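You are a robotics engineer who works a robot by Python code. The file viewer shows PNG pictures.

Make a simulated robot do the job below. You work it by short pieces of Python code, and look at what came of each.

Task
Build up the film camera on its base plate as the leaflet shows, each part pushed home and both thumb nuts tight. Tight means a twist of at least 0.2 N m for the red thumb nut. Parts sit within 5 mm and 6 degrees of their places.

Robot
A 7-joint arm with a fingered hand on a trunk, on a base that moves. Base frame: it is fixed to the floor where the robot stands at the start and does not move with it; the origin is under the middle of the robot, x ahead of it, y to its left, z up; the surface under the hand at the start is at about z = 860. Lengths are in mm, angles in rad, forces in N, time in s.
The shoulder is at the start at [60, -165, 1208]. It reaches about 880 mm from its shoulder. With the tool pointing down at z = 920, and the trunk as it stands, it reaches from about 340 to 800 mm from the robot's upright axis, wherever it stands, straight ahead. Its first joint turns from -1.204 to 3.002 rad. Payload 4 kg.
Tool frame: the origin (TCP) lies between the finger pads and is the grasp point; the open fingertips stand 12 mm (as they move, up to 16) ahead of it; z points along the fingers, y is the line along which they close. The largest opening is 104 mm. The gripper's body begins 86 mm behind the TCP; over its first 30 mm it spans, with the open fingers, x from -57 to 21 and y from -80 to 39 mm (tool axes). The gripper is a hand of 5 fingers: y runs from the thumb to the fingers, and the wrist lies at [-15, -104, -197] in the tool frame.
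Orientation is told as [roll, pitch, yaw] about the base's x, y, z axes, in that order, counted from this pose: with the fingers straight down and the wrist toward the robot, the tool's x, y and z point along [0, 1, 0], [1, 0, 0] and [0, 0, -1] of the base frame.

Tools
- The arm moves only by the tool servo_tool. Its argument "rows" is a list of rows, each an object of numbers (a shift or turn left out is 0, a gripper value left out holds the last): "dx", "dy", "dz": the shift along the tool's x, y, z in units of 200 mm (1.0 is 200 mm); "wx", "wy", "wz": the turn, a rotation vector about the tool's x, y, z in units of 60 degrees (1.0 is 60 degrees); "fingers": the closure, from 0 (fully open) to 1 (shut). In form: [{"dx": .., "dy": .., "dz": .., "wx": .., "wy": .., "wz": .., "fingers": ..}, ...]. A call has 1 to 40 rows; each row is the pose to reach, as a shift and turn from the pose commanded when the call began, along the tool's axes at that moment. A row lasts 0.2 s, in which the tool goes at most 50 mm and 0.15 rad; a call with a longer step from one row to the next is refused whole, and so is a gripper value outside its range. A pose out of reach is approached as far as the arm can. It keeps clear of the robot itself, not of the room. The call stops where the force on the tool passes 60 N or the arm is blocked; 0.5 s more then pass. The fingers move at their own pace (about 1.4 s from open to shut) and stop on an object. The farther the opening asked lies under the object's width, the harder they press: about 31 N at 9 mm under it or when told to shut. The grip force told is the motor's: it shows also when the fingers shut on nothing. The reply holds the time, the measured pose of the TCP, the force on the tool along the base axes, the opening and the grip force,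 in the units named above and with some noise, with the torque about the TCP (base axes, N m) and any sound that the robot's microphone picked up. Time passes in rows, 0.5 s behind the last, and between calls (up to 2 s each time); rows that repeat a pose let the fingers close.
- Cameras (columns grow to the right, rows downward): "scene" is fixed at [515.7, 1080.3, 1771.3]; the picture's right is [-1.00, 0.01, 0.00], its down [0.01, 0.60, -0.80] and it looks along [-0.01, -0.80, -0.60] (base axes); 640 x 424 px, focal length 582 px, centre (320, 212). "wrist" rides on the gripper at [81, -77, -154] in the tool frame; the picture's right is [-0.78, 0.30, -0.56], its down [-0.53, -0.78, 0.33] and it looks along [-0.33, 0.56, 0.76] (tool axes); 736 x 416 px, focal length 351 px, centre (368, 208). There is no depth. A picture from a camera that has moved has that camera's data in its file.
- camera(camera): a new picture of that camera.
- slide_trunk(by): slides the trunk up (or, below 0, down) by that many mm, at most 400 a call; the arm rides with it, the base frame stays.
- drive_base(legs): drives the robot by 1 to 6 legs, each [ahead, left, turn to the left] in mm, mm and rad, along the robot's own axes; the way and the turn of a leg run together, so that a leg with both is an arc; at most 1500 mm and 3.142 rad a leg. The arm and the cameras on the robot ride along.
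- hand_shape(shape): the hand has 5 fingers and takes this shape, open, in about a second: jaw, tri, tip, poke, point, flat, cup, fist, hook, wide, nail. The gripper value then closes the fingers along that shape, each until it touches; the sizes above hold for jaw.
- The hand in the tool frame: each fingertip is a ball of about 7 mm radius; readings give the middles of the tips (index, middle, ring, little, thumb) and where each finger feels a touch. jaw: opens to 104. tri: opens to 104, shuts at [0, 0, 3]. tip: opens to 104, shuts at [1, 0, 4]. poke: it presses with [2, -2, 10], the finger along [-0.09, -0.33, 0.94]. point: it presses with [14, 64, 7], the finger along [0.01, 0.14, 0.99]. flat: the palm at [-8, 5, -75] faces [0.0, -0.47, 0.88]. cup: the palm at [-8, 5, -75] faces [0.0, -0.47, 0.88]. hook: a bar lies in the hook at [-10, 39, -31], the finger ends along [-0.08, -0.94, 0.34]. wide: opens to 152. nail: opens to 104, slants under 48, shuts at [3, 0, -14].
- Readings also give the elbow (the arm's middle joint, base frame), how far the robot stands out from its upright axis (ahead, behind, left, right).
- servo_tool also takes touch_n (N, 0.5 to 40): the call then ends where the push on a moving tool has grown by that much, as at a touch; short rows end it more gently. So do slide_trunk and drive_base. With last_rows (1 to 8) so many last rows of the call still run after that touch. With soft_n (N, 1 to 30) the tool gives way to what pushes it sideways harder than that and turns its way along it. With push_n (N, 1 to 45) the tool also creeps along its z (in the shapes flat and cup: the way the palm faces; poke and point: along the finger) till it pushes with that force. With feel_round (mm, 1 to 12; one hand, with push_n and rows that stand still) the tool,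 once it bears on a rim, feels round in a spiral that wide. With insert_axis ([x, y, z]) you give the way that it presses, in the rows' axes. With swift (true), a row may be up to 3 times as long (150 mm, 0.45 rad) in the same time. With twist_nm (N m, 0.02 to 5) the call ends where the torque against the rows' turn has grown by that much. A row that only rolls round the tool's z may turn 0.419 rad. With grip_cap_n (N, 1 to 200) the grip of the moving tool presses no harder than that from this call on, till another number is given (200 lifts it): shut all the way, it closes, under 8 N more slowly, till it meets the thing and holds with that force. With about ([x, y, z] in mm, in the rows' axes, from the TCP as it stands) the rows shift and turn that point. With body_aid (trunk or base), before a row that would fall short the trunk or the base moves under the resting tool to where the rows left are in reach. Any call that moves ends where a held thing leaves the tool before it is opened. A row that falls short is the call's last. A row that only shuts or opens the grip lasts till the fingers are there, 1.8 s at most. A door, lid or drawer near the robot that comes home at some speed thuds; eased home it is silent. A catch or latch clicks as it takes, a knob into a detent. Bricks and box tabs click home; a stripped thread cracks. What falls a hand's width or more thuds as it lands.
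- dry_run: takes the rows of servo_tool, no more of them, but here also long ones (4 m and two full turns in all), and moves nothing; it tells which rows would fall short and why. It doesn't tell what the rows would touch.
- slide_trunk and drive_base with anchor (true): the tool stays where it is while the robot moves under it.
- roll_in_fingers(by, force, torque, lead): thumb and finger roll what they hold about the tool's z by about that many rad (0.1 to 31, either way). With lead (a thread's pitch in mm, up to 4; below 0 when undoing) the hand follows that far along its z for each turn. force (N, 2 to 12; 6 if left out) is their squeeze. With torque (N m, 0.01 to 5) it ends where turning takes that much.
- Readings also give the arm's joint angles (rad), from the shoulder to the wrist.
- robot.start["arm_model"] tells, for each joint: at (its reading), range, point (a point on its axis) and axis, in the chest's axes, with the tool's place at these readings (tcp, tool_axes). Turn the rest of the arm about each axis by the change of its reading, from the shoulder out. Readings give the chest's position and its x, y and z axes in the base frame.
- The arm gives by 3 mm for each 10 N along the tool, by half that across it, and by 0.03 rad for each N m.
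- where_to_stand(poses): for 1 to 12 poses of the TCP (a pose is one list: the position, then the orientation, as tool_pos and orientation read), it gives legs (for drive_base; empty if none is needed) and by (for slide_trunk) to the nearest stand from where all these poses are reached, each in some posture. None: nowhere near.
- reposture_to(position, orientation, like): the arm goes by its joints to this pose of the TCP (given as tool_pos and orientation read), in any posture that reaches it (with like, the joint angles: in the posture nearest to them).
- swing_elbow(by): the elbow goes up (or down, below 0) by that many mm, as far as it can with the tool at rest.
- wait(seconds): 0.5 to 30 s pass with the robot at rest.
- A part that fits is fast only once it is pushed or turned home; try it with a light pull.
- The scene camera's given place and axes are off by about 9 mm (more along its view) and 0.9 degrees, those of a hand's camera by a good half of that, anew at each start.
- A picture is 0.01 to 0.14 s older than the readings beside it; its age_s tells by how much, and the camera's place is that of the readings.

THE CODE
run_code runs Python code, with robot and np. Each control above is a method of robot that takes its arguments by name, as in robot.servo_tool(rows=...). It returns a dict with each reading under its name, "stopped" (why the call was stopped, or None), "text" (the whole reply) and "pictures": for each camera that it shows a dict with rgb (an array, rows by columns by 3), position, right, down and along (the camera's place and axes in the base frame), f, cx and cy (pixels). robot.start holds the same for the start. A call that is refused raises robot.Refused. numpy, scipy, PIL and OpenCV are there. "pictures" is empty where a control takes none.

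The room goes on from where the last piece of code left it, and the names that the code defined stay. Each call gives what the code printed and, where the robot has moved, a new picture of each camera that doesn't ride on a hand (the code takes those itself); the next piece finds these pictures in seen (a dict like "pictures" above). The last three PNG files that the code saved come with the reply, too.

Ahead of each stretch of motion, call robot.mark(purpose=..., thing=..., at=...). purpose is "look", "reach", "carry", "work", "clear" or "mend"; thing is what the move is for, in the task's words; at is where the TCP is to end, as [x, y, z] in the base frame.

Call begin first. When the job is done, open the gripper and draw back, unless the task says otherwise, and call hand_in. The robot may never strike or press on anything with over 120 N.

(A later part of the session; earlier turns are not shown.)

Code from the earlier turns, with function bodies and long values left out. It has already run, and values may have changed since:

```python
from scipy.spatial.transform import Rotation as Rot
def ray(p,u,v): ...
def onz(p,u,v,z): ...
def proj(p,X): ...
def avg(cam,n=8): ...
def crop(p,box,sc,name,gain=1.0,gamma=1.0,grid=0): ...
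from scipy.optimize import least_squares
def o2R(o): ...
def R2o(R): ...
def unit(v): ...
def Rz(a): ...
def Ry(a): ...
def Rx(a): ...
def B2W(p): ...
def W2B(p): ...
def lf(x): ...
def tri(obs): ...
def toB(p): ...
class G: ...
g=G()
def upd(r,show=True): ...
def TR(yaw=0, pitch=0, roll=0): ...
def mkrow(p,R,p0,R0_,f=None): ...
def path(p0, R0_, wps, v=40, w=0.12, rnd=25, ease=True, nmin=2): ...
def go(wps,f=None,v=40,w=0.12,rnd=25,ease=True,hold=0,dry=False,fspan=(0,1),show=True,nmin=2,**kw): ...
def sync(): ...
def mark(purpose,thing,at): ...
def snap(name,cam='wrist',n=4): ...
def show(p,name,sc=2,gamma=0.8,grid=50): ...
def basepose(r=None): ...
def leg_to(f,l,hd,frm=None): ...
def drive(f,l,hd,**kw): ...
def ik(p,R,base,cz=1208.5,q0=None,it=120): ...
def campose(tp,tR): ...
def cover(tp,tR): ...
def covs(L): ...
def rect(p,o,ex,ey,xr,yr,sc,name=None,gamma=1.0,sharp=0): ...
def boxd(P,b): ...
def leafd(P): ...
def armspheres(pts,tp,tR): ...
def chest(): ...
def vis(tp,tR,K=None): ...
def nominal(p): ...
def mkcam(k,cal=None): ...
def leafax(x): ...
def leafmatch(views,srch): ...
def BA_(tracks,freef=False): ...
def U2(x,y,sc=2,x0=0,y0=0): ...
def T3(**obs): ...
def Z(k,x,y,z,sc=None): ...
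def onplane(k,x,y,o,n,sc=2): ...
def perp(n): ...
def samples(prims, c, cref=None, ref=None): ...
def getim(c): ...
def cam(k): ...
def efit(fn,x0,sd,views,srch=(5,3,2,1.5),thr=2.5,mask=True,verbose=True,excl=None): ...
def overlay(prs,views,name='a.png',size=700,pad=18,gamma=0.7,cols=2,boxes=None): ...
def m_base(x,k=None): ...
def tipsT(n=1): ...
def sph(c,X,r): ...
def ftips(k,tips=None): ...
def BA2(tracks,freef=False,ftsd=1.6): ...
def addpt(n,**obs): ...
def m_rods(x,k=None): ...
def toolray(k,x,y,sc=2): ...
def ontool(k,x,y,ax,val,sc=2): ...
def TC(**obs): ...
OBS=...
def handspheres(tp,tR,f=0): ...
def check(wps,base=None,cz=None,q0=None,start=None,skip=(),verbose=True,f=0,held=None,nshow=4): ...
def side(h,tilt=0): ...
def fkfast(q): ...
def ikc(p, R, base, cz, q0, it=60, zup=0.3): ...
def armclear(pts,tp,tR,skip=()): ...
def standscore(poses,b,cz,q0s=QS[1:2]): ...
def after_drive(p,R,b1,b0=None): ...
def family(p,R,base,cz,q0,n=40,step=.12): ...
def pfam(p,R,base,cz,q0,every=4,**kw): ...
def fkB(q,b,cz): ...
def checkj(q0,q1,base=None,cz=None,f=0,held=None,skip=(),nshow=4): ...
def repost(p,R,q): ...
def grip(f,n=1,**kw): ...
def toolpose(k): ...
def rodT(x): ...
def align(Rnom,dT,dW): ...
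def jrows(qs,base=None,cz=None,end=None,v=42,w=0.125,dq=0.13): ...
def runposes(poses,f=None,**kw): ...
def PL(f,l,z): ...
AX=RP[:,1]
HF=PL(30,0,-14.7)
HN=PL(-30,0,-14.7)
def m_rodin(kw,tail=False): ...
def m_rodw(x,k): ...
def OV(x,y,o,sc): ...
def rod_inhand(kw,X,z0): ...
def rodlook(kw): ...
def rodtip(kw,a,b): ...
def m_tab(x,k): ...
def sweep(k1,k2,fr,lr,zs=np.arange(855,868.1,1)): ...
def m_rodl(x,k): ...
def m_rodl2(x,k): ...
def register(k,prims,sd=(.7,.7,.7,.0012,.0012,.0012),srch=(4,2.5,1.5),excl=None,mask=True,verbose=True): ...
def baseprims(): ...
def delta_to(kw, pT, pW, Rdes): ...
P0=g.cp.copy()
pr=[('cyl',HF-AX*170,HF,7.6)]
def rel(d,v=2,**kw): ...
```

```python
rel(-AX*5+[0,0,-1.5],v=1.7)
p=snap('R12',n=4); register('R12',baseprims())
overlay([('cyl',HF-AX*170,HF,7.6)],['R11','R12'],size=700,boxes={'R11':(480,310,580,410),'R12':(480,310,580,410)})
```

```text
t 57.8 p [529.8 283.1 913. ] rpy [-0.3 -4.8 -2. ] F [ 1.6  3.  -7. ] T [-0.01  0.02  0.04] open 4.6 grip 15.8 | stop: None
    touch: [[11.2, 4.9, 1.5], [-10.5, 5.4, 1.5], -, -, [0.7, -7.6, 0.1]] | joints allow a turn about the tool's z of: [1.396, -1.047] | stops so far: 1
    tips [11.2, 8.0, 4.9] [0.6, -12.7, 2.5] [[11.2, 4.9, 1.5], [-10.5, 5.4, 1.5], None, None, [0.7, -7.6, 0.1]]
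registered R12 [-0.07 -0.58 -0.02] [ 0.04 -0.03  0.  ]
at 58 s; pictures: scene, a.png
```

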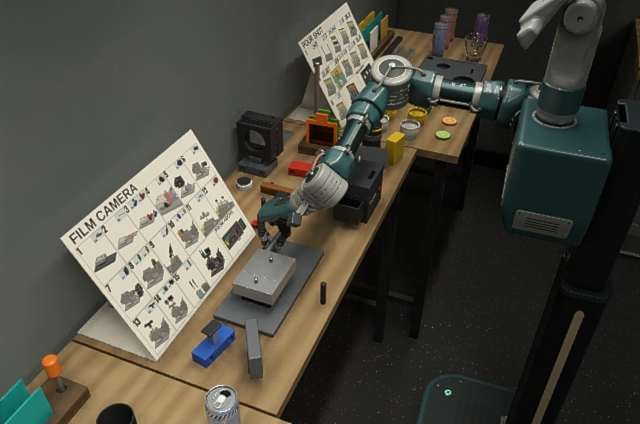

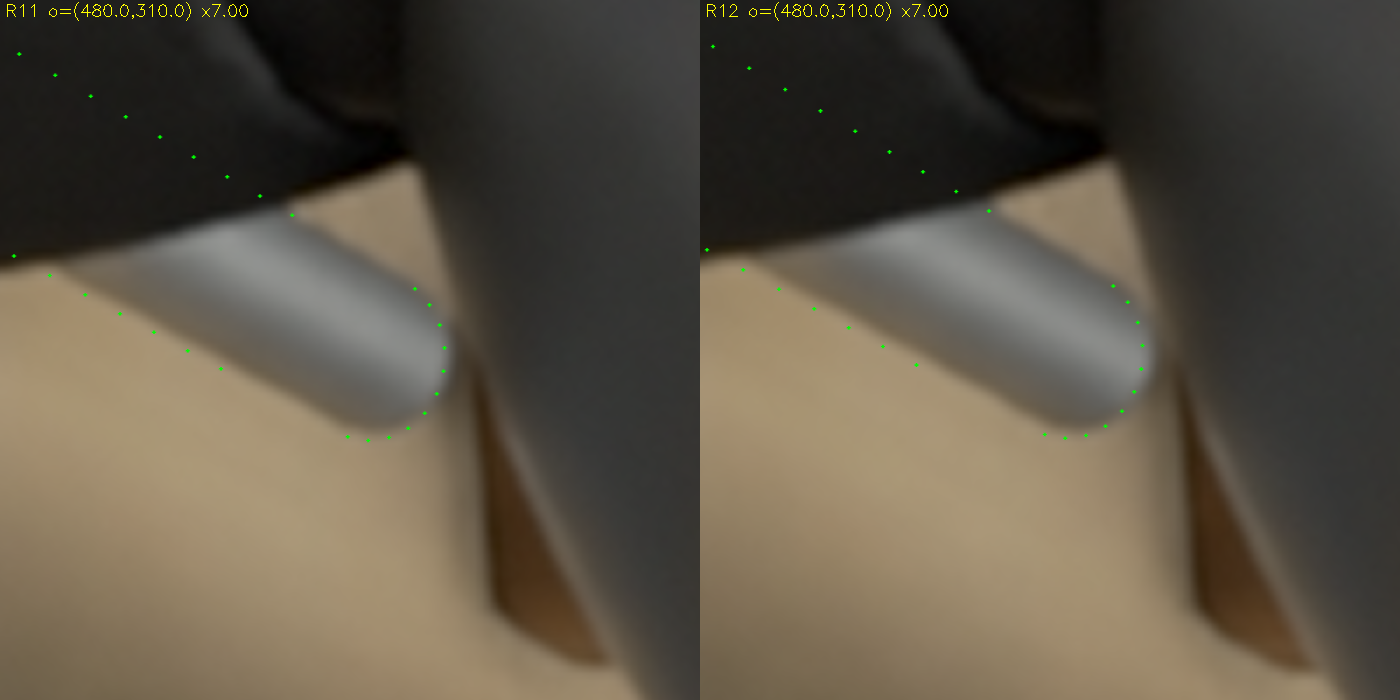

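```python
rel(AX*11+[0,0,-1],v=2.2)
mark('clear','rod',[520,270,1040])
grip(0.6)
print(g.last['fingertips'])
del OBS['rod2']; OBS['rodF']=([520,155,907],[536,325,923])
sync()
Rp=side(60); P1=np.array([649.3,-271.2,1000]); b=basepose(); cz=chest()[2]
Ppre=P1-Rp[:,2]*100+[-15,0,75]
qp,e,_=ik(Ppre,Rp,b,cz,[1.2,1.4,-1.6,1.2,0.6,0.8,2.4]); print(qp.round(2),e)
q1,e,_=ik([520,240,1060],TR(0,10),b,cz,g.q); 
qm,e,_=ik([560,-150,1200],Rot.from_matrix([TR(0,10),Rp,Rp,Rp]).mean().as_matrix(),b,cz,(q1+2*qp)/3); print(q1.round(2),qm.round(2))
checkj(q1,qp,f=.6)
q=check([(P1-Rp[:,2]*60+[0,0,10],Rp),(P1-Rp[:,2]*2,Rp)],start=(Ppre,Rp),q0=qp,f=.6,skip=('rod1',))
```

```text
t 59.2 p [530.  285.5 912.1] rpy [-0.5 -4.9 -2.4] F [ 1.1 -6.7 -2.6] T [0.03 0.01 0.  ] open 4.5 grip 16.3 | stop: None
    touch: [[6.3, 4.5, 0.2], [-9.7, 5.8, 1.0], -, -, [-0.2, -9.3, -0.9]] | joints allow a turn about the tool's z of: [1.222, -1.047] | stops so far: 1
    tips [6.7, 7.4, 5.0] [-0.3, -11.9, 2.2] [[6.3, 4.5, 0.2], [-9.7, 5.8, 1.0], None, None, [-0.2, -9.3, -0.9]]
t 61.3 p [528.3 287.6 912.8] rpy [-0.3 -4.9 -2.3] F [0.2 0.1 0. ] T [-0.    0.01  0.04] open 41.8 grip 0.1 | stop: None
    mean force: [-0.32, -1.35, -0.6] | joints allow a turn about the tool's z of: [1.396, -1.047] | stops so far: 1
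[[8.3, 27.2, 4.0], [-8.7, 28.2, 3.7], [-24.5, -6.7, -55.5], [-36.2, -8.4, -61.9], [-0.5, -29.6, 3.1]]
[ 1.24  1.38 -1.63  1.07  0.53  0.76  2.62] 2.078987583675579e-06
[ 1.89  0.23 -1.8   1.75  1.02 -1.38  1.68] [ 2.89  1.51 -2.55  1.91 -0.26  0.06  2.98]
joint path [[520.0, 240.0, 1060.0], [638.0, 188.0, 1067.0], [723.0, 15.0, 1074.0], [700.0, -182.0, 1071.0], [584.0, -358.0, 1075.0]] dq [-0.64  1.16  0.17 -0.68 -0.48  2.15  0.94]
    arm [('rod1', -7, 22, 0.76), ('filt', 38, 22, 0.76), ('matte', 47, 22, 0.62), ('lens', 58, 16, 0.79)]
    hand [('rod1', -17, 36, 0.76), ('matte', 6, 39, 0.62), ('leaf2_2', 22, 48, 0.86), ('leaf2_3', 25, 44, 0.9)]
ik err 0.000 margin (0.41, 7) q [ 1.11  1.14 -1.57  1.01  0.74  0.67  2.36] elbow [ 176. -339. 1125.]
    arm [('cups', 18, 16, 0.88), ('leaf2_1', 30, 22, 0.88), ('lens', 40, 16, 0.88), ('leaf2_2', 49, 22, 0.88)]
    hand [('leaf2_1', -8, 48, 0.75), ('leaf2_2', 3, 31, 0.5), ('filt', 3, 52, 0.88), ('leaf2_3', 28, 44, 0.75)]
at 61 s; pictures: scene
```

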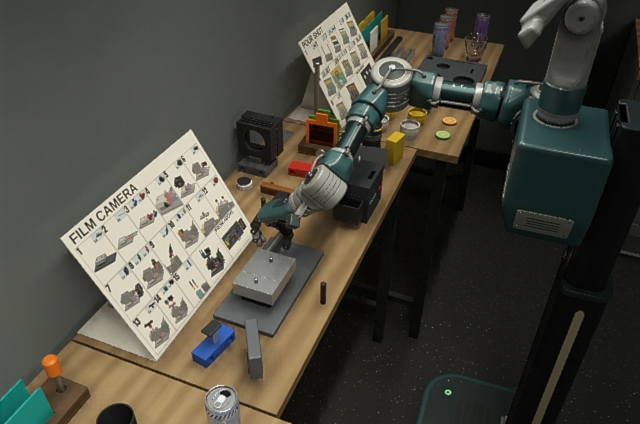

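```python
for i in range(5): del OBS['leaf2_%d'%i]
for i,z1 in enumerate(np.arange(880,1135,18)): OBS['leaf2_%d'%i]=([596+(z1-18-866)*.563,-800,860],[800,-370,z1])
OBS['filt']=([562,-246,860],[662,-208,967]); OBS['tabs']=([591,-243,860],[631,-210,992])
g.shape='tri'
def handspheres(tp,tR,f=0):
    S=[]; sh=g.shape
    def seg(a,b,r,n=3):
        for t in np.linspace(0,1,n): S.append((*(np.array(a,float)+(np.array(b,float)-a)*t),r))
    xs={'jaw':(6,-11,-28,-43),'wide':(6,-11,-28,-43),'tri':(9,-9,-26,-40)}.get(sh,(2,-12,-26,-40)); nf={'jaw':4,'wide':4,'tri':2}.get(sh,1)
    half=(76 if sh=='wide' else 52)*(1-f)
    for i,(x,dz) in enumerate(zip(xs,(0,0,-3,-16))):
        mcp=np.array([x,23,-77+dz/2])
        if i<nf: tip=np.array([x,7+half,4+dz]);pip=np.array([x,32+half*.2+max(0,half-52)*.5,-36+dz])
        else: tip=np.array([x,-7,-55+dz/2]);pip=np.array([x,17,-38+dz/2])
        seg(tip,pip,8,5);seg(pip,mcp,10,4);seg(mcp,[x*.8,-25,-125],17,4)
    tip=np.array([0,-8-half,2]);mid=np.array([0,-30-half*.35,-38]);seg(tip,mid,9,5);seg(mid,[0,-35,-90],16,4)
    S=np.array(S); S[:,:3]=S[:,:3]@tR.T+tp; return S
def jpath(q0,q1,a,b_,n=14,lift=0):
    # poses along the joint-linear way from pose a (joints q0) to pose b_ (joints q1)
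    b=basepose(); cz=chest()[2]; out=[]; F0=fkB(q0,b,cz);F1=fkB(q1,b,cz)
    for t in np.linspace(0,1,n):
        p,R,_=fkB(q0+(q1-q0)*t,b,cz); out.append((p+(np.array(a[0])-F0[0])*(1-t)+(np.array(b_[0])-F1[0])*t+[0,0,lift*np.sin(np.pi*t)],R))
    out[0]=a;out[-1]=b_; return out
Rp=side(54); P1=np.array([649.3,-271.2,1006]); G1=P1-Rp[:,2]*2
A=(np.array([490,225,1150.]),TR(0,10)); B_=(G1-Rp[:,2]*60+[-10,0,185],Rp)
qa=check([(g.cp+[0,0,50],None),A],f=.6,skip=('rodF',)); qb,e,_=ik(*B_,b,cz,[1.2,1.45,-1.5,1.3,0.35,0.6,2.7]); print(qb.round(2),e)
wj=jpath(qa,qb,A,B_); checkj(qa,qb,f=.6)
wend=[(G1-Rp[:,2]*45+[0,0,45],Rp),(G1-Rp[:,2]*20+[0,0,5],Rp),(G1,Rp)]
check(wend,start=B_,q0=qb,f=.6,skip=('rod1',))
W=[(g.cp+[0,0,50],None)]+wj+wend
go(W,dry=True,v=44,w=.13)
```

```text
ik err 0.000 margin (0.43, 2) q [ 2.03  0.29 -1.67  1.81  1.18 -1.5   1.59] elbow [ 322. -109. 1340.]
    arm [('block', 63, 22, 0.0), ('plate', 118, 22, 0.0), ('body', 120, 12, 0.0), ('ant1', 128, 22, 0.0)]
    hand [('block', 24, 57, 0.0), ('plate', 38, 52, 0.0), ('table', 50, 52, 0.0), ('leaflet', 66, 0, 0.0)]
[ 1.53  1.48 -1.59  1.37  0.16  0.37  2.98] 8.149685652120862e-05
joint path [[490.0, 225.0, 1150.0], [619.0, 167.0, 1198.0], [704.0, 0.0, 1238.0], [690.0, -172.0, 1232.0], [603.0, -321.0, 1191.0]] dq [-0.49  1.19  0.08 -0.44 -1.02  1.86  1.39]
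    arm [('rod1', 71, 22, 0.79), ('leaf2_13', 156, 22, 0.86), ('leaf2_12', 157, 22, 0.86), ('leaf2_14', 158, 22, 0.86)]
    hand [('rod1', 53, 44, 0.86), ('wall', 67, 0, 0.59), ('leaf2_13', 110, 48, 0.86), ('leaf2_14', 110, 48, 0.86)]
ik err 0.000 margin (0.07, 7) q [ 0.91  1.19 -1.27  1.15  0.77  0.49  2.22] elbow [ 152. -347. 1112.]
    arm [('lens', 22, 16, 0.9), ('cups', 24, 16, 0.9), ('bat', 44, 16, 0.9), ('filt', 56, 22, 0.9)]
    hand [('tabs', 9, 52, 0.9), ('leaf2_4', 10, 48, 0.9), ('leaf2_5', 14, 48, 0.9), ('leaf2_3', 19, 48, 0.9)]
31 rows: every row is in reach
fingertips at the last pose, as now bent (base frame): [[512.0, -521.0, 1015.0], [512.0, -521.0, 998.0], [443.0, -522.0, 982.0], [436.0, -524.0, 971.0], [481.0, -473.0, 1007.0]]
at 61 s; pictures: scene
```

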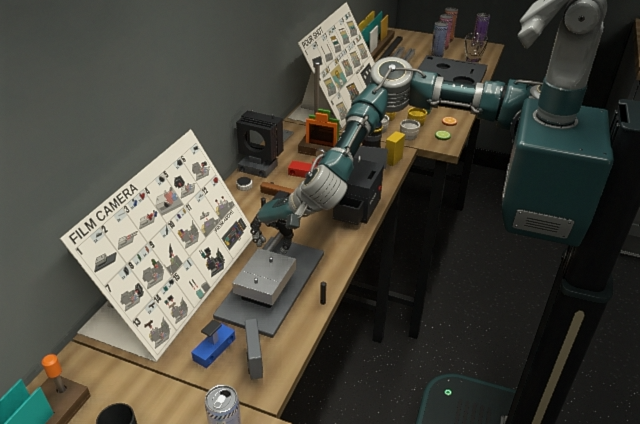

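```python
FL=unit([0,.6,.8])
RB2=Rp@Rot.from_rotvec(-0.3*FL).as_matrix(); B_=(G1-Rp[:,2]*62+[-10,0,165],RB2)
qb,e,_=ik(*B_,b,cz,[1.2,1.45,-1.5,1.3,0.35,0.6,2.5]); print(qb.round(2),e)
wj=jpath(qa,qb,A,B_); checkj(qa,qb,f=.6)
check(wend,start=B_,q0=qb,f=.6,skip=('rod1',))
mark('reach','rod',G1)
go([(g.cp+[0,0,50],None)]+wj,v=44,w=.13); print(g.q.round(2),W2B(g.last['elbow']).round())
check(wend,f=.6,skip=('rod1',));
```

```text
[ 1.37  1.48 -1.43  1.36  0.17  0.38  2.66] 4.998184016108794e-05
joint path [[490.0, 225.0, 1150.0], [617.0, 172.0, 1190.0], [705.0, 3.0, 1219.0], [692.0, -173.0, 1208.0], [602.0, -323.0, 1171.0]] dq [-0.66  1.19  0.23 -0.46 -1.01  1.88  1.06]
    arm [('rod1', 56, 22, 0.79), ('leaf2_12', 147, 22, 0.86), ('leaf2_13', 147, 22, 0.86), ('leaf2_11', 148, 22, 0.86)]
    hand [('rod1', 43, 44, 0.86), ('wall', 65, 0, 0.59), ('leaf2_13', 102, 48, 0.86), ('leaf2_14', 103, 48, 0.86)]
ik err 0.000 margin (0.39, 7) q [ 0.97  1.19 -1.35  1.15  0.84  0.5   2.19] elbow [ 154. -348. 1118.]
    arm [('lens', 22, 16, 0.9), ('cups', 24, 16, 0.9), ('bat', 44, 16, 0.9), ('filt', 56, 22, 0.9)]
    hand [('tabs', 9, 52, 0.9), ('leaf2_4', 10, 48, 0.9), ('leaf2_5', 14, 48, 0.9), ('leaf2_3', 19, 48, 0.9)]
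t 67.5 p [ 599.  -319.  1172.7] rpy [ 79.5 -13.9 -34.8] F [-0.  -0.4  0.2] T [-0.01 -0.04 -0.01] open 41.8 grip 0.2 | stop: None
    joints allow a turn about the tool's z of: [0.0, -1.396] | stops so far: 1
[ 1.91  1.5  -2.01  1.42  0.32  0.35  2.54] [  81. -383. 1202.]
ik err 0.000 margin (0.54, 7) q [ 1.35  1.18 -1.95  1.15  1.19  0.64  2.03] elbow [ 176. -345. 1159.]
    arm [('lens', 22, 16, 0.9), ('cups', 24, 16, 0.9), ('bat', 44, 16, 0.9), ('filt', 56, 22, 0.9)]
    hand [('tabs', 9, 52, 0.9), ('leaf2_4', 10, 48, 0.9), ('leaf2_5', 14, 48, 0.9), ('leaf2_3', 19, 48, 0.9)]
at 68 s; pictures: scene
```

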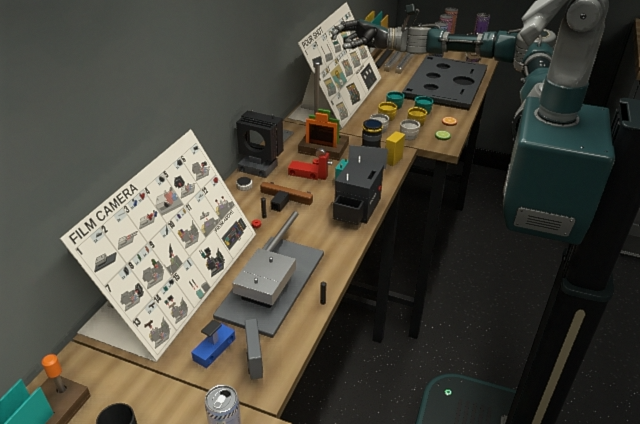

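```python
g.cp=g.cp+0.6*(g.p-g.cp)
go(wend,v=36,w=.1)
p=snap('R13',n=4); tp,tR=toolpose('R13'); print(tR.T@(P1-tp),g.last['fingertips'])
x1=efit(lambda x,k:[('sil',[x[0],x[1],1025 if k=='R13' else 1030 if k=='R1' else 900],[x[2],x[3],1112],7.65)],[649,-271,650,-272],[2,2,2,2],['W0','R1','R13'],mask=False,srch=(3,2,1.5),thr=1.5)
overlay([('cyl',[x1[0],x1[1],950],[x1[2],x1[3],1116],7.6)]+[sph(cam('R13'),tp+tR@t,7) for t in tipsT()],['R13'],size=900,boxes={'R13':(120,60,520,416)})
```

```text
t 69.3 p [ 648.1 -272.3 1006.7] rpy [ 90.   -0.1 -36. ] F [ 0.3 -0.4 -0.1] T [0.02 0.02 0.  ] open 41.8 grip 0.1 | stop: None
    joints allow a turn about the tool's z of: [0.524, -0.873] | stops so far: 1
[-1.09192324 -0.16437499  1.51782167] [[8.3, 27.2, 4.0], [-8.7, 28.2, 3.7], [-24.5, -6.7, -55.5], [-36.2, -8.4, -61.9], [-0.5, -29.6, 3.1]]
fit [647.3, -272.18, 651.34, -271.36] 
 +- [1.45, 0.56, 1.05, 0.4] {'W0': 45, 'R1': 46, 'R13': 23} rms 0.64
at 69 s; pictures: scene, a.png
```

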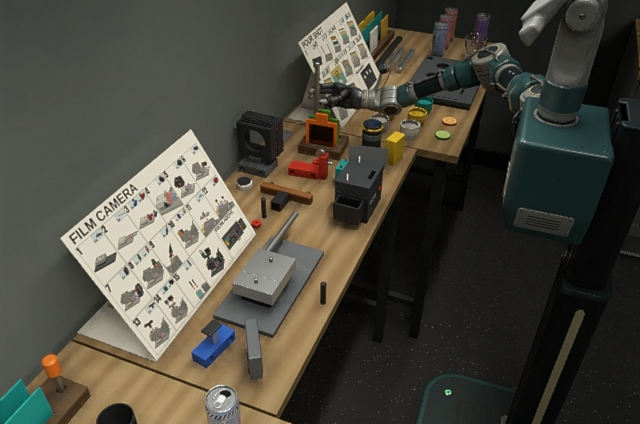

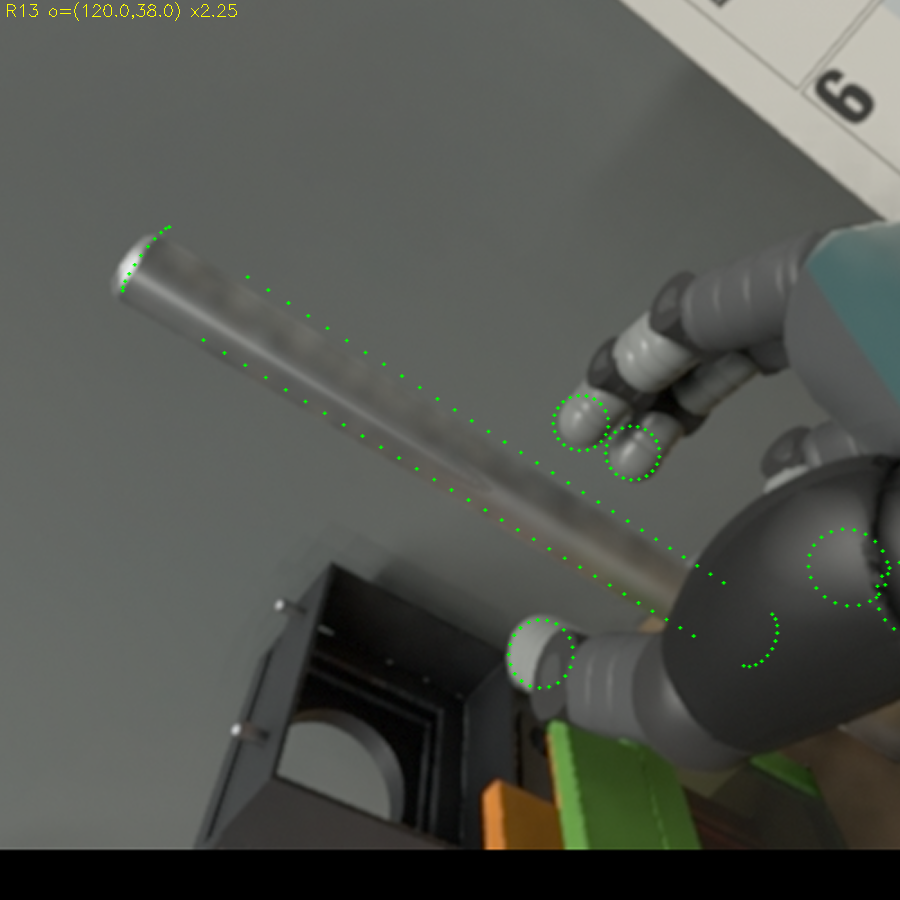

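```python
b8=(8,220,90)
print('far front',TC(A1=(293,433),S0=(1025,572,*b8)) if 0 else '')
print('stud front',TC(A1=(206,431,2,0,0),S0=(1116,525,*b8)))
print('far rear top',TC(A1=(52,215,2,0,0),S0=(922,718,*b8)),TC(A2=(461,771,2,0,0),S0=(922,718,*b8)),T3(A1=(52,215),A2=(461,771)))
print('near front top',TC(A1=(70,595,2,0,0),S0=(1312,590,*b8)))
print('pocket far rear',TC(A2=(315,726,2,0,0),S0=(912,900,*b8)),'pocket far front',TC(A2=(392,809,2,0,0),S0=(955,838,*b8)))
for z in (960,):
    print([Z('A1',*u,z) for u in((293,433),(70,595),(52,215))],onz(cam('S0'),*U2(1197,782,*b8),z))
s=snap('R13s','scene',12); crop(s,(320,130,400,240),12,'a.png',gamma=.6,grid=10)
```

```text
far front 
stud front (array([435.3, -43.1, 988.9]), [0.0, 0.1])
far rear top (array([460.7,  61.3, 971.1]), [0.2, 0.5]) (array([461.2,  60.1, 970.5]), [0.2, 0.4]) (array([460.4,  60.5, 972.6]), [0.3, 0.4])
near front top (array([372.7, -58.7, 970.6]), [0.1, 0.1])
pocket far rear (array([449.4,  99.1, 930.3]), [0.0, 0.1]) pocket far front (array([449.7,  61.3, 929.1]), [0.0, 0.1])
[array([463.2, -55.9, 960. ]), array([372.7, -56.5, 960. ]), array([463.5,  67.6, 960. ])] [376.72279167  44.95191834 960.        ]
at 69 s; pictures: a.png
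```

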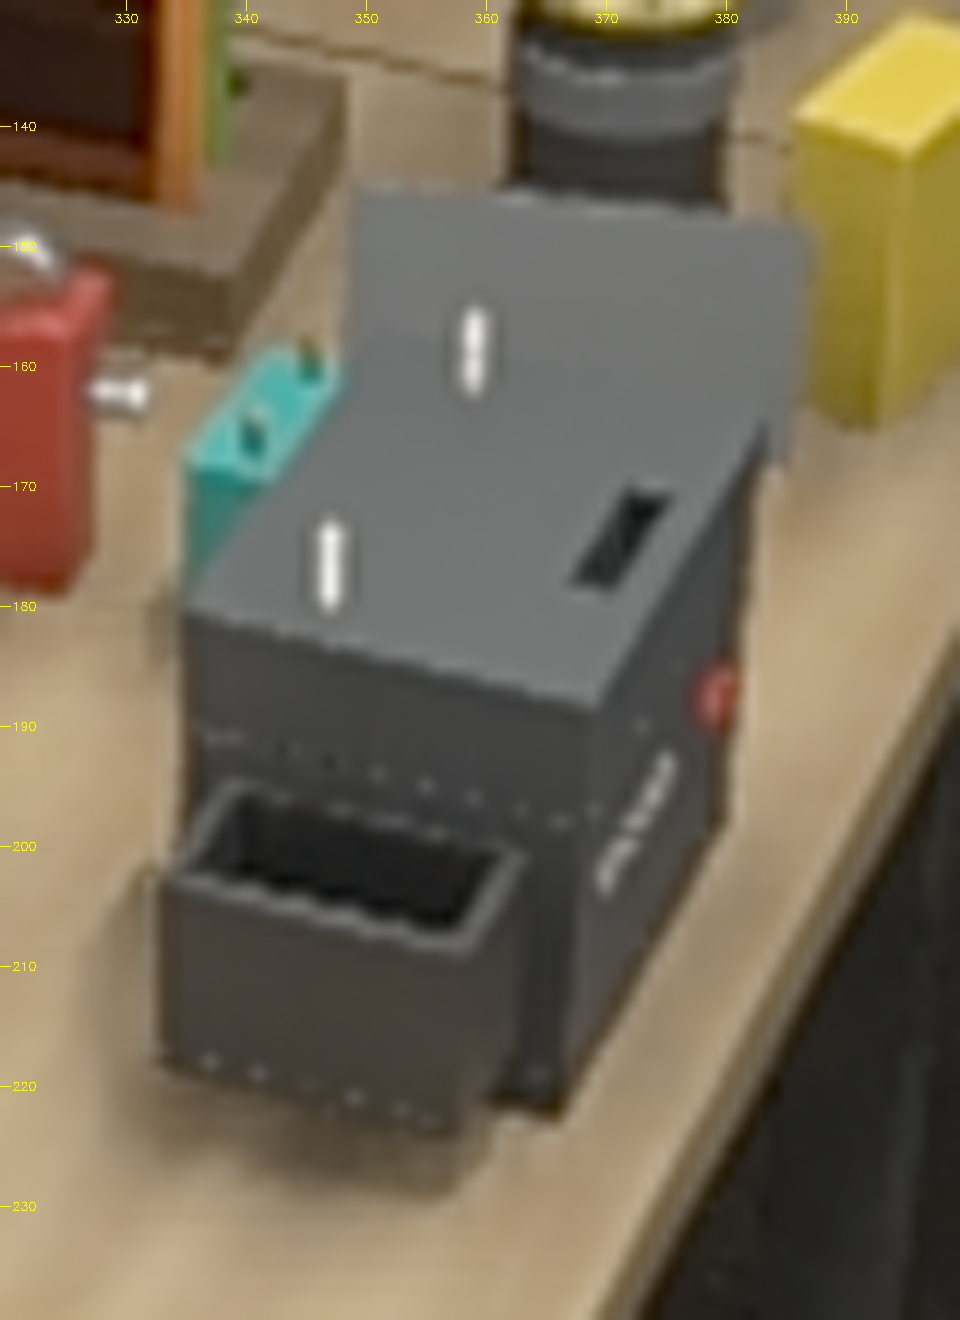

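```python
OBS['body']=([372,-72,860],[462,64,971]); OBS['pocket']=([384,60,875],[451,102,931]); OBS['studs']=([430,-48,860],[441,50,990])
ROD=[(s,0,2,7.5) for s in np.linspace(-135,107,14)]
Lf=(G1+[-15,-5,165],Rp@Rot.from_rotvec(-0.1*FL).as_matrix()); cz=chest()[2]
ql=check([(G1+[0,0,50],Rp),Lf],f=.9,held=ROD,skip=('rod1','rack'))
Ph=(np.array([515,195,1090.]),TR(0,5)); qi,e,_=ik(*Ph,b,cz,[1.9,.4,-1.9,1.8,1.0,-1.3,1.6]); print(qi.round(2),e)
checkj(ql,qi,f=.9,held=ROD,skip=('rod1',))
wj=jpath(ql,qi,Lf,Ph,lift=10)
Pm=(np.array([488,197,935.]),TR(0,5))
check([Pm],start=Ph,q0=qi,f=.9,held=ROD)
W=[(G1+[0,0,50],Rp)]+wj+[Pm]; go(W,dry=True,v=40,w=.12,rnd=20)
```

```text
ik err 0.000 margin (0.55, 7) q [ 1.82  1.38 -2.    1.4   0.65  0.3   2.45] elbow [ 117. -371. 1211.]
    arm [('lens', 26, 16, 0.0), ('cups', 34, 16, 0.0), ('bat', 50, 16, 0.0), ('filt', 58, 22, 0.0)]
    hand [('leaf2_5', 15, 48, 0.0), ('leaf2_4', 16, 48, 0.0), ('leaf2_6', 23, 35, 0.0), ('tabs', 23, 52, 0.0)]
    held [('table', 13, 0, 0.0), ('filt', 18, 3, 0.11), ('tabs', 26, 5, 0.0), ('leaf2_6', 81, 0, 0.56)]
[ 1.97  0.35 -1.8   1.8   1.18 -1.35  1.56] 4.6861963638358435e-07
joint path [[633.0, -278.0, 1171.0], [691.0, -139.0, 1175.0], [684.0, 23.0, 1154.0], [617.0, 135.0, 1120.0], [515.0, 195.0, 1090.0]] dq [ 0.15 -1.02  0.2   0.4   0.53 -1.65 -0.89]
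    arm [('leaf2_11', 143, 22, 0.07), ('leaf2_12', 143, 22, 0.07), ('leaf2_10', 144, 22, 0.03), ('leaf2_13', 146, 22, 0.07)]
    hand [('wall', 89, 0, 0.38), ('leaf2_12', 96, 48, 0.07), ('leaf2_11', 97, 48, 0.03), ('leaf2_13', 98, 48, 0.07)]
    held [('matte', 19, 0, 0.34), ('tabs', 50, 0, 0.07), ('filt', 67, 0, 0.07), ('leaf2_8', 82, 0, 0.0)]
ik err 0.000 margin (0.59, 3) q [ 1.73  0.3  -1.98  1.89  0.85 -1.29  1.85] elbow [ 350. -114. 1244.]
    arm [('pocket', 95, 22, 0.88), ('body', 96, 22, 0.88), ('studs', 100, 22, 0.88), ('rodF', 103, 22, 0.88)]
    hand [('rodF', 14, 0, 0.88), ('plate', 53, 0, 0.88), ('table', 63, 52, 0.88), ('pocket', 80, 44, 0.88)]
    held [('block', 13, 13, 0.88), ('body', 19, 0, 0.88), ('rodF', 26, 5, 0.88), ('pocket', 30, 0, 0.88)]
26 rows: every row is in reach
fingertips at the last pose, as now bent (base frame): [[556.0, -10.0, 933.0], [549.0, -26.0, 933.0], [506.0, -25.0, 990.0], [500.0, -34.0, 996.0], [500.0, 4.0, 929.0]]
at 69 s; pictures: scene
```

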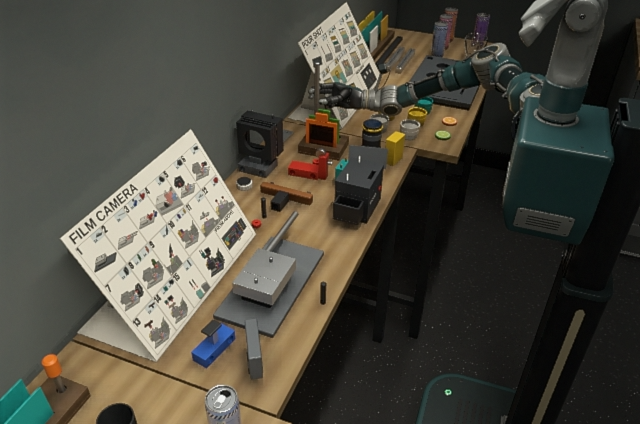

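```python
r=grip(1.0,grip_cap_n=13)
mark('carry','rod',HN-AX*33)
wj=jpath(ql,qi,Lf,Ph,lift=30); Pm=(np.array([490,198,936.]),TR(0,5))
go([(G1+[0,0,55],Rp)]+wj+[Pm],v=42,w=.125,rnd=20); print(g.q.round(2),W2B(g.last['elbow']).round())
del OBS['rod1']
HOLE=HN; tipT=np.array([111.,-2,2]); d=np.array([1,0,0.]); rodlook('R14')
```

```text
t 71.0 p [ 647.9 -272.4 1006.9] rpy [ 89.9  -0.1 -36. ] F [-0.1 -1.5 -0.5] T [ 0.02 -0.   -0.02] open 10.8 grip 13.0 | stop: None
    mean force: [0.03, -0.18, 0.11] | touch: [[8.8, 7.8, 2.5], [-7.7, 7.1, 3.4], -, -, [0.3, -6.8, 2.1]] | joints allow a turn about the tool's z of: [0.524, -0.873] | stops so far: 1
t 77.3 p [491.4 196.5 933.7] rpy [ 0.2 -5.   0.1] F [ 0.2 -0.3 -0.4] T [0.05 0.02 0.  ] open 9.5 grip 12.7 | stop: None
    touch: [[8.1, 8.0, 3.6], [-9.2, 6.3, 2.3], -, -, [-1.0, -7.4, 2.5]] | joints allow a turn about the tool's z of: [1.745, -1.047] | stops so far: 1
[ 1.86  0.24 -2.11  1.88  0.91 -1.19  1.94] [ 346.  -95. 1281.]
[[8.5, 12.4, 3.0], [-10.2, 11.2, 3.4], [-24.8, -3.5, -64.9], [-36.8, -4.8, -69.5], [0.1, -12.8, 3.3]] [[8.1, 8.0, 3.6], [-9.2, 6.3, 2.3], None, None, [-1.0, -7.4, 2.5]]
predicted tip-hole [ 21.2 -17.6  16. ]
at 77 s; pictures: scene, a.png
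```

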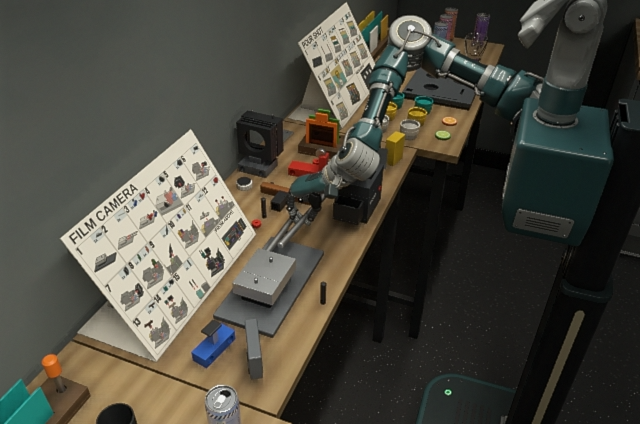

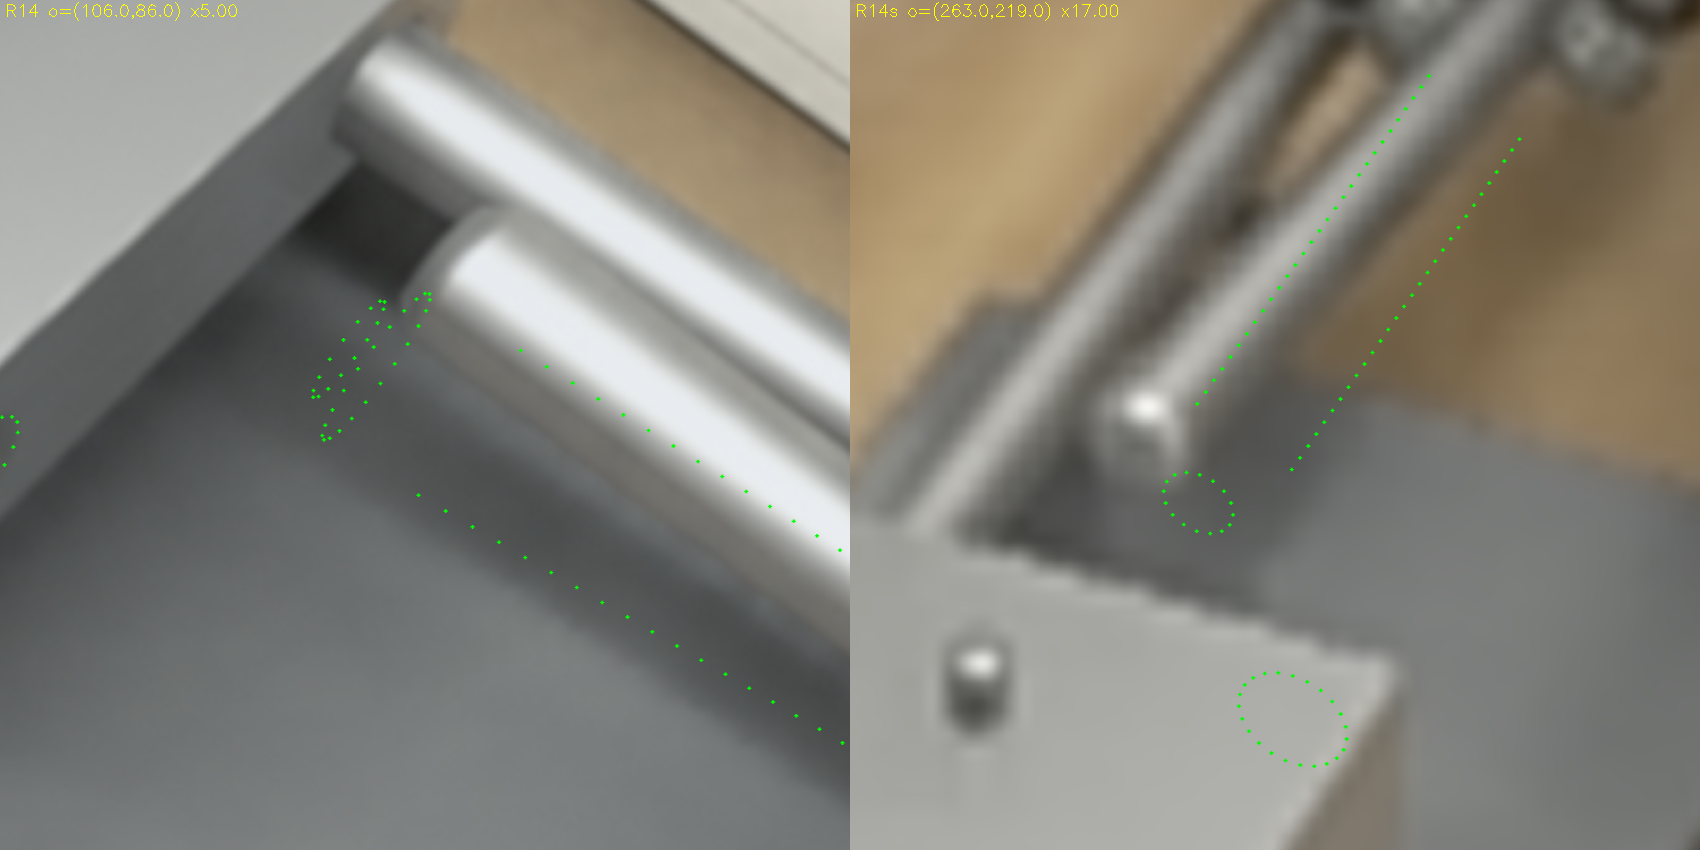

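```python
register('R14',baseprims())
X=rodtip('R14',(447,258),(1137,432)); tipT,d=rod_inhand('R14',X,2.5)
fn=m_rodin('R14')
xi=efit(fn,[0,2.5,d[1],d[2],tipT[0],7.66],[.7,.8,.05,.05,0,0],['R14','R14s'],mask=False,srch=(2.5,2,1.5),thr=1.2); o,d_=rodT(xi); print(o+d_*tipT[0]/d_[0])
overlay(lambda k:fn(xi,k),['R14','R14s'],size=850)
```

```text
registered R14 [ 0.17 -0.1   0.1 ] [-0.05 -0.01  0.02]
[497.9 305.6 938. ] [0.2, 0.4]
tip in tool [108.8   7.4  -3.8] dir [ 0.996  0.069 -0.058] tip-hole [ 30.3 -19.8  22.6]
fit [0.63, 3.0, 0.1, -0.0, 108.8, 7.66] 
 +- [0.72, 1.21, 0.02, 0.03, 0.0, 0.0] {'R14': 73, 'R14s': 48} rms 0.82
[108.80187768  11.99214629   2.79900349]
at 77 s; pictures: a.png
```

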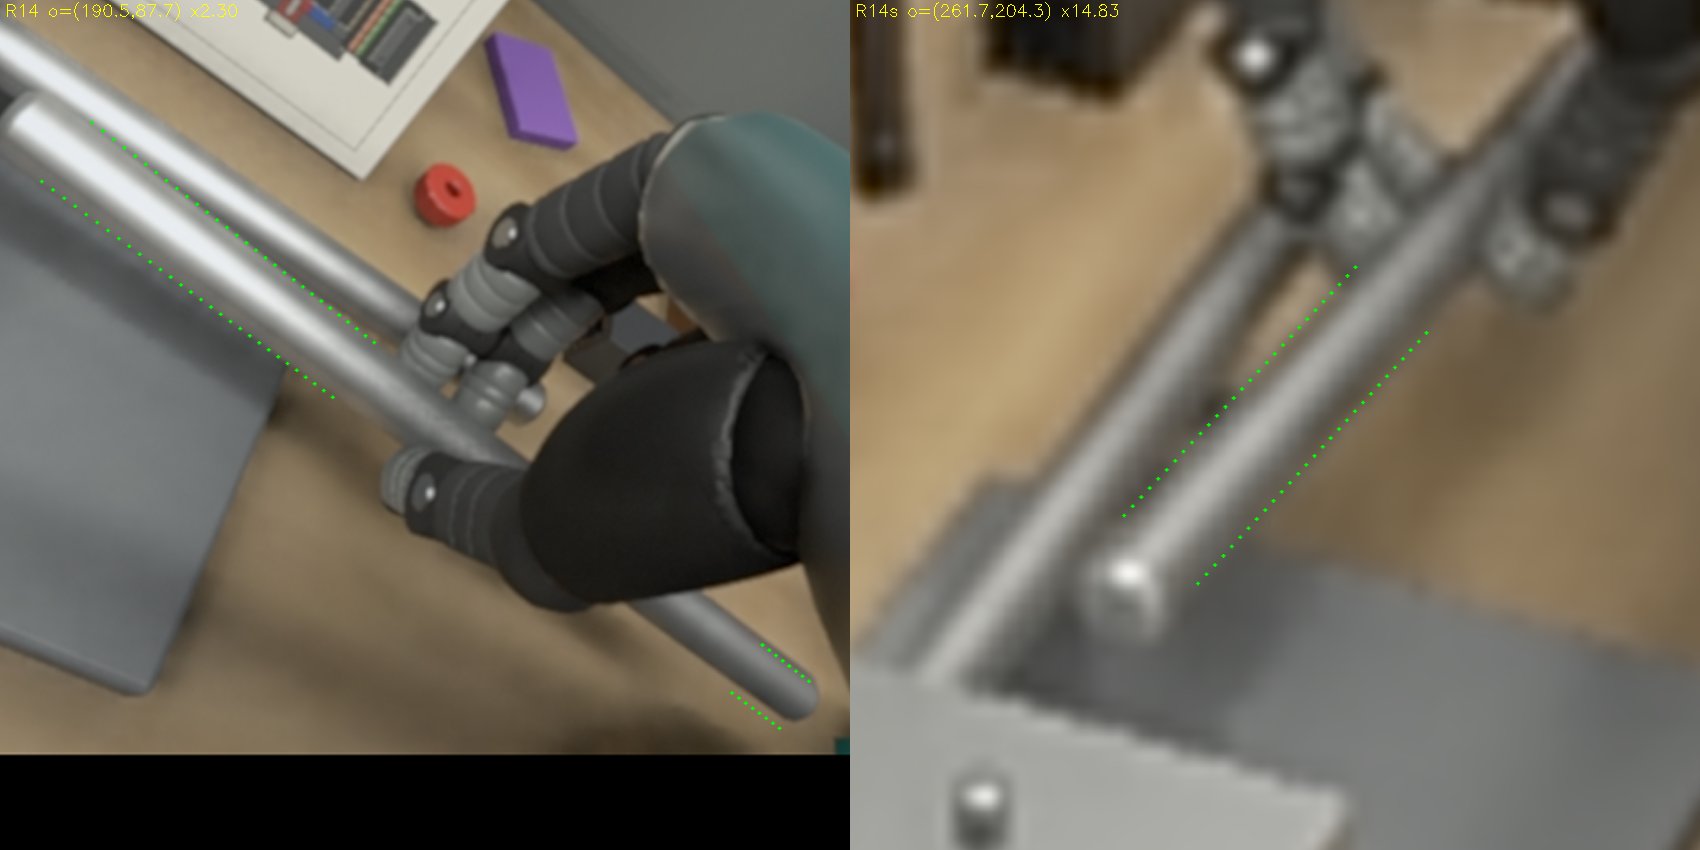

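```python
def rodsolve(kw,tip,tail,stip,L0):
    tp,tR=toolpose(kw); c=cam(kw); cs=cam(kw+'s'); t=g.last['touch']; y0=(np.mean([a[1] for a in t[:2] if a])+t[4][1])/2
    def f(x):
        o,d=rodT(x); P=lambda s:tp+tR@(o+d*s)
        return np.r_[(proj(c,P(x[4]))-tip)/.7,(proj(c,P(x[4]-248))-tail)/.9,(proj(cs,P(x[4]))-stip)/.5,(x[0]-y0)/.7,(x[1]-2)/1.2,(x[4]-L0)/1.5]
    r=least_squares(f,[0,2,0,0,L0]); print(r.x.round(3),r.fun.round(1)); return r.x
xi=rodsolve('R14',U2(*OV(447,258,g.ov['R14'],5)),U2(*OV(797,699,(190.5,87.7),2.30)),U2(*OV(1137-850,432,g.ov['R14s'],17)),110.5)
xi=np.r_[xi,7.66]
xi2=efit(fn,xi,[.5,.8,.01,.015,0,0],['R14'],mask=False,srch=(1.5,1.5),thr=1.2)
for x in(xi,xi2): o,d=rodT(x); print(o+d*x[4])
overlay(lambda k:fn(xi2,k),['R14','R14s'],size=850)
```

```text
[-7.42000e-01 -7.10000e-02  8.40000e-02 -1.80000e-02  1.09428e+02] [ 0.4 -0.  -0.4 -0.3 -0.4  1.6 -0.9 -1.7 -0.7]
fit [-0.22, 0.56, 0.09, -0.0, 109.43, 7.66] 
 +- [0.65, 1.07, 0.01, 0.02, 0.0, 0.0] {'R14': 70} rms 0.75
[109.02700542   8.42246158  -1.99328373]
[1.08978695e+02 9.67589235e+00 4.63458750e-02]
at 77 s; pictures: a.png
```

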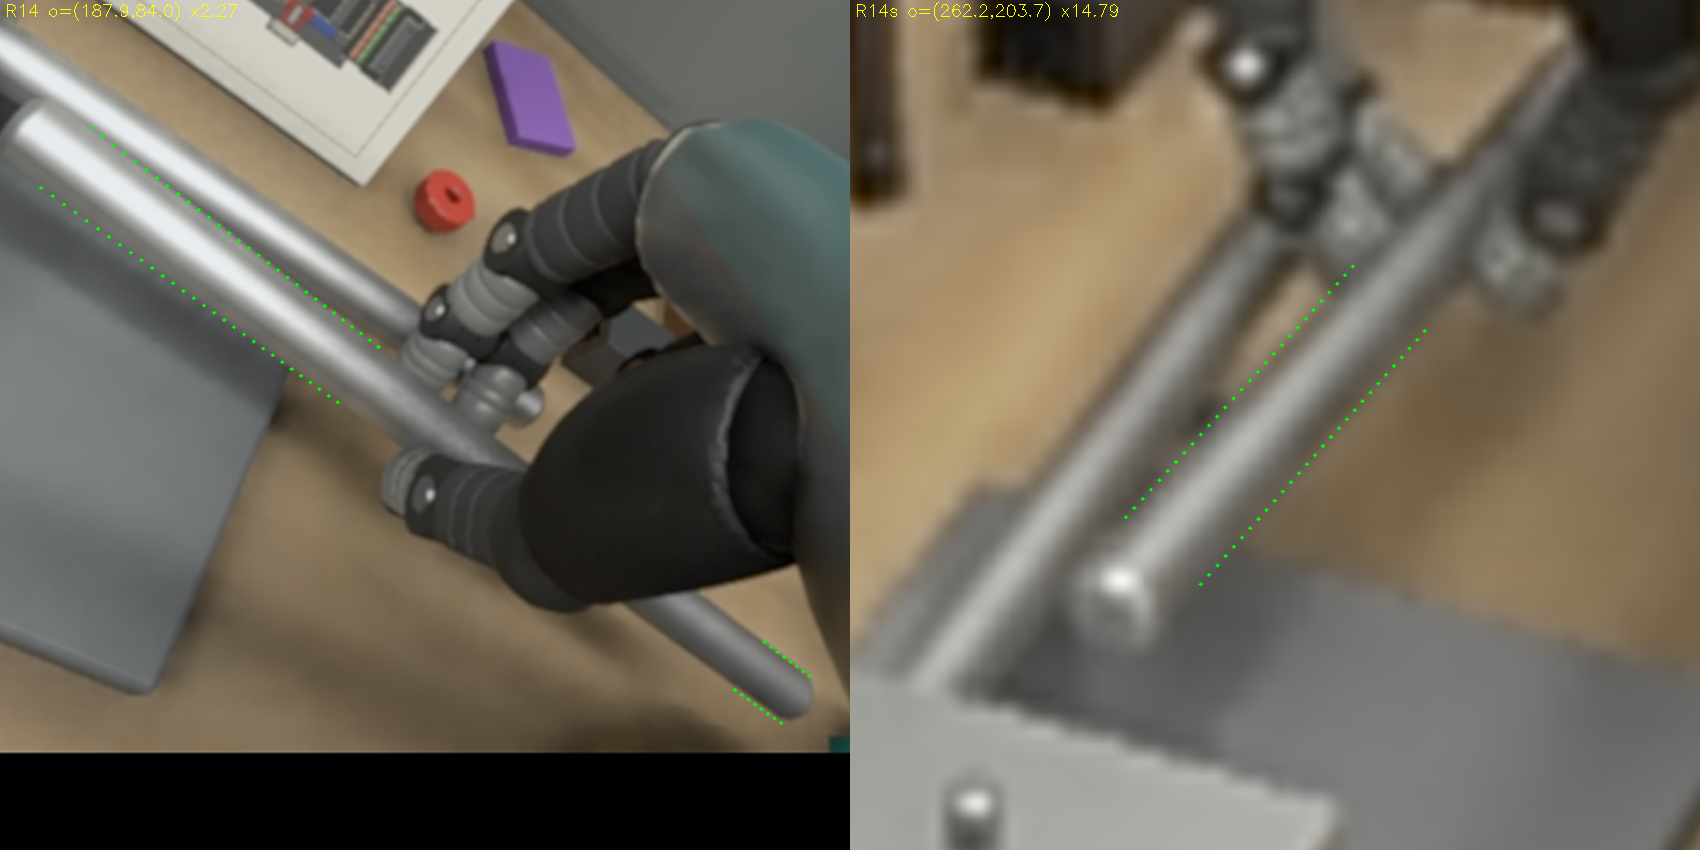

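```python
tipT=np.array([109,8.7,-1.6]); d=unit(tipT-[0,-.5,.8]); tp,tR=toolpose('R14')
Rdes=align(tR,d,Rz(0.8)@AX); Pc,Rc=delta_to('R14',tipT,HN-AX*6,Rdes); Pc=Pc-0.6*(g.cp-tp)   # part of the gap is the arm's lag
print(Pc-g.cp,np.degrees(R2o(Rc)),g.cp-tp)
go([(Pc+[8,-2,6],Rc),(Pc,Rc)],v=14,w=.05,rnd=4)
p=snap('R15',n=4); register('R15',baseprims()); tp,tR=toolpose('R15'); a=tp+tR@tipT; dW=tR@d; print(a-HN)
xw=np.r_[a,dW[0]/dW[1],dW[2]/dW[1],7.6]; u=proj(cam('R15'),a).round()
overlay(m_rodw(xw,'R15')+[('circ',HN,AX,7.7)],['R15'],size=850,boxes={'R15':(*(u-70),*(u+100))})
```

```text
[-21.07164938  12.59264201 -18.69638431] [-1.8128643  -4.93680291  5.3946138 ] [-1.10539093  1.20965545  2.67202199]
t 78.6 p [471.4 210.5 915.9] rpy [-1.7 -5.2  5.1] F [ 0.4  0.4 -0.2] T [0.   0.02 0.04] open 10.0 grip 13.5 | stop: None
    touch: [[8.6, 6.9, 3.0], [-10.4, 6.3, 2.2], -, -, [-0.8, -8.0, 2.4]] | joints allow a turn about the tool's z of: [1.745, -1.047] | stops so far: 1
registered R15 [ 0.11 -0.18  0.09] [-0.01  0.07 -0.02]
[ 3.11262007 -6.7433445  -0.51409513]
at 79 s; pictures: scene, a.png
```

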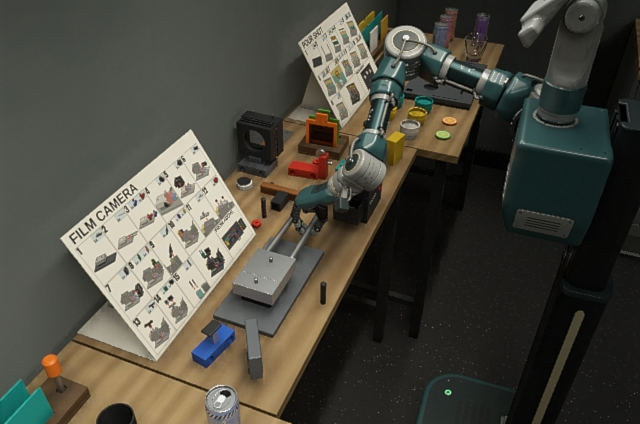

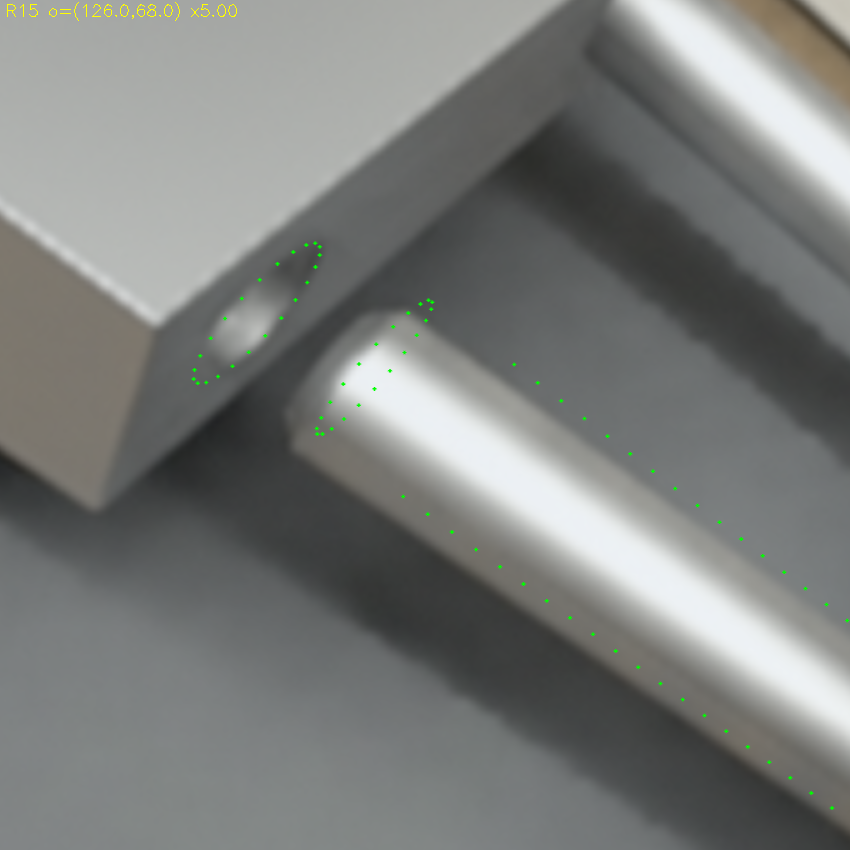

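```python
mark('work','rod',HN-AX*30)
P0=g.cp.copy(); R_=Rz(-0.8)@g.cR
go([(P0+AX*14+[.6,0,0],None),(P0+AX*36+[-.8,0,0],R_)],v=5,rnd=2,ease=False,touch_n=4); print(g.last['fingertips'],g.last.get('touch'))
```

```text
t 80.6 p [469.4 244.8 917. ] rpy [-1.7 -5.1  4.6] F [ 0.2 -0.3 -1.6] T [-0.03 -0.    0.  ] open 10.0 grip 13.2 | stop: None
    touch: [[8.4, 7.6, 3.3], [-9.8, 6.5, 1.5], -, -, [0.1, -8.2, 2.5]] | joints allow a turn about the tool's z of: [1.745, -1.047] | stops so far: 1
[[8.5, 12.4, 3.0], [-10.2, 11.2, 3.4], [-24.8, -3.5, -64.9], [-36.8, -4.8, -69.5], [-1.0, -13.1, 2.8]] [[8.4, 7.6, 3.3], [-9.8, 6.5, 1.5], None, None, [0.1, -8.2, 2.5]]
at 81 s; pictures: scene
```

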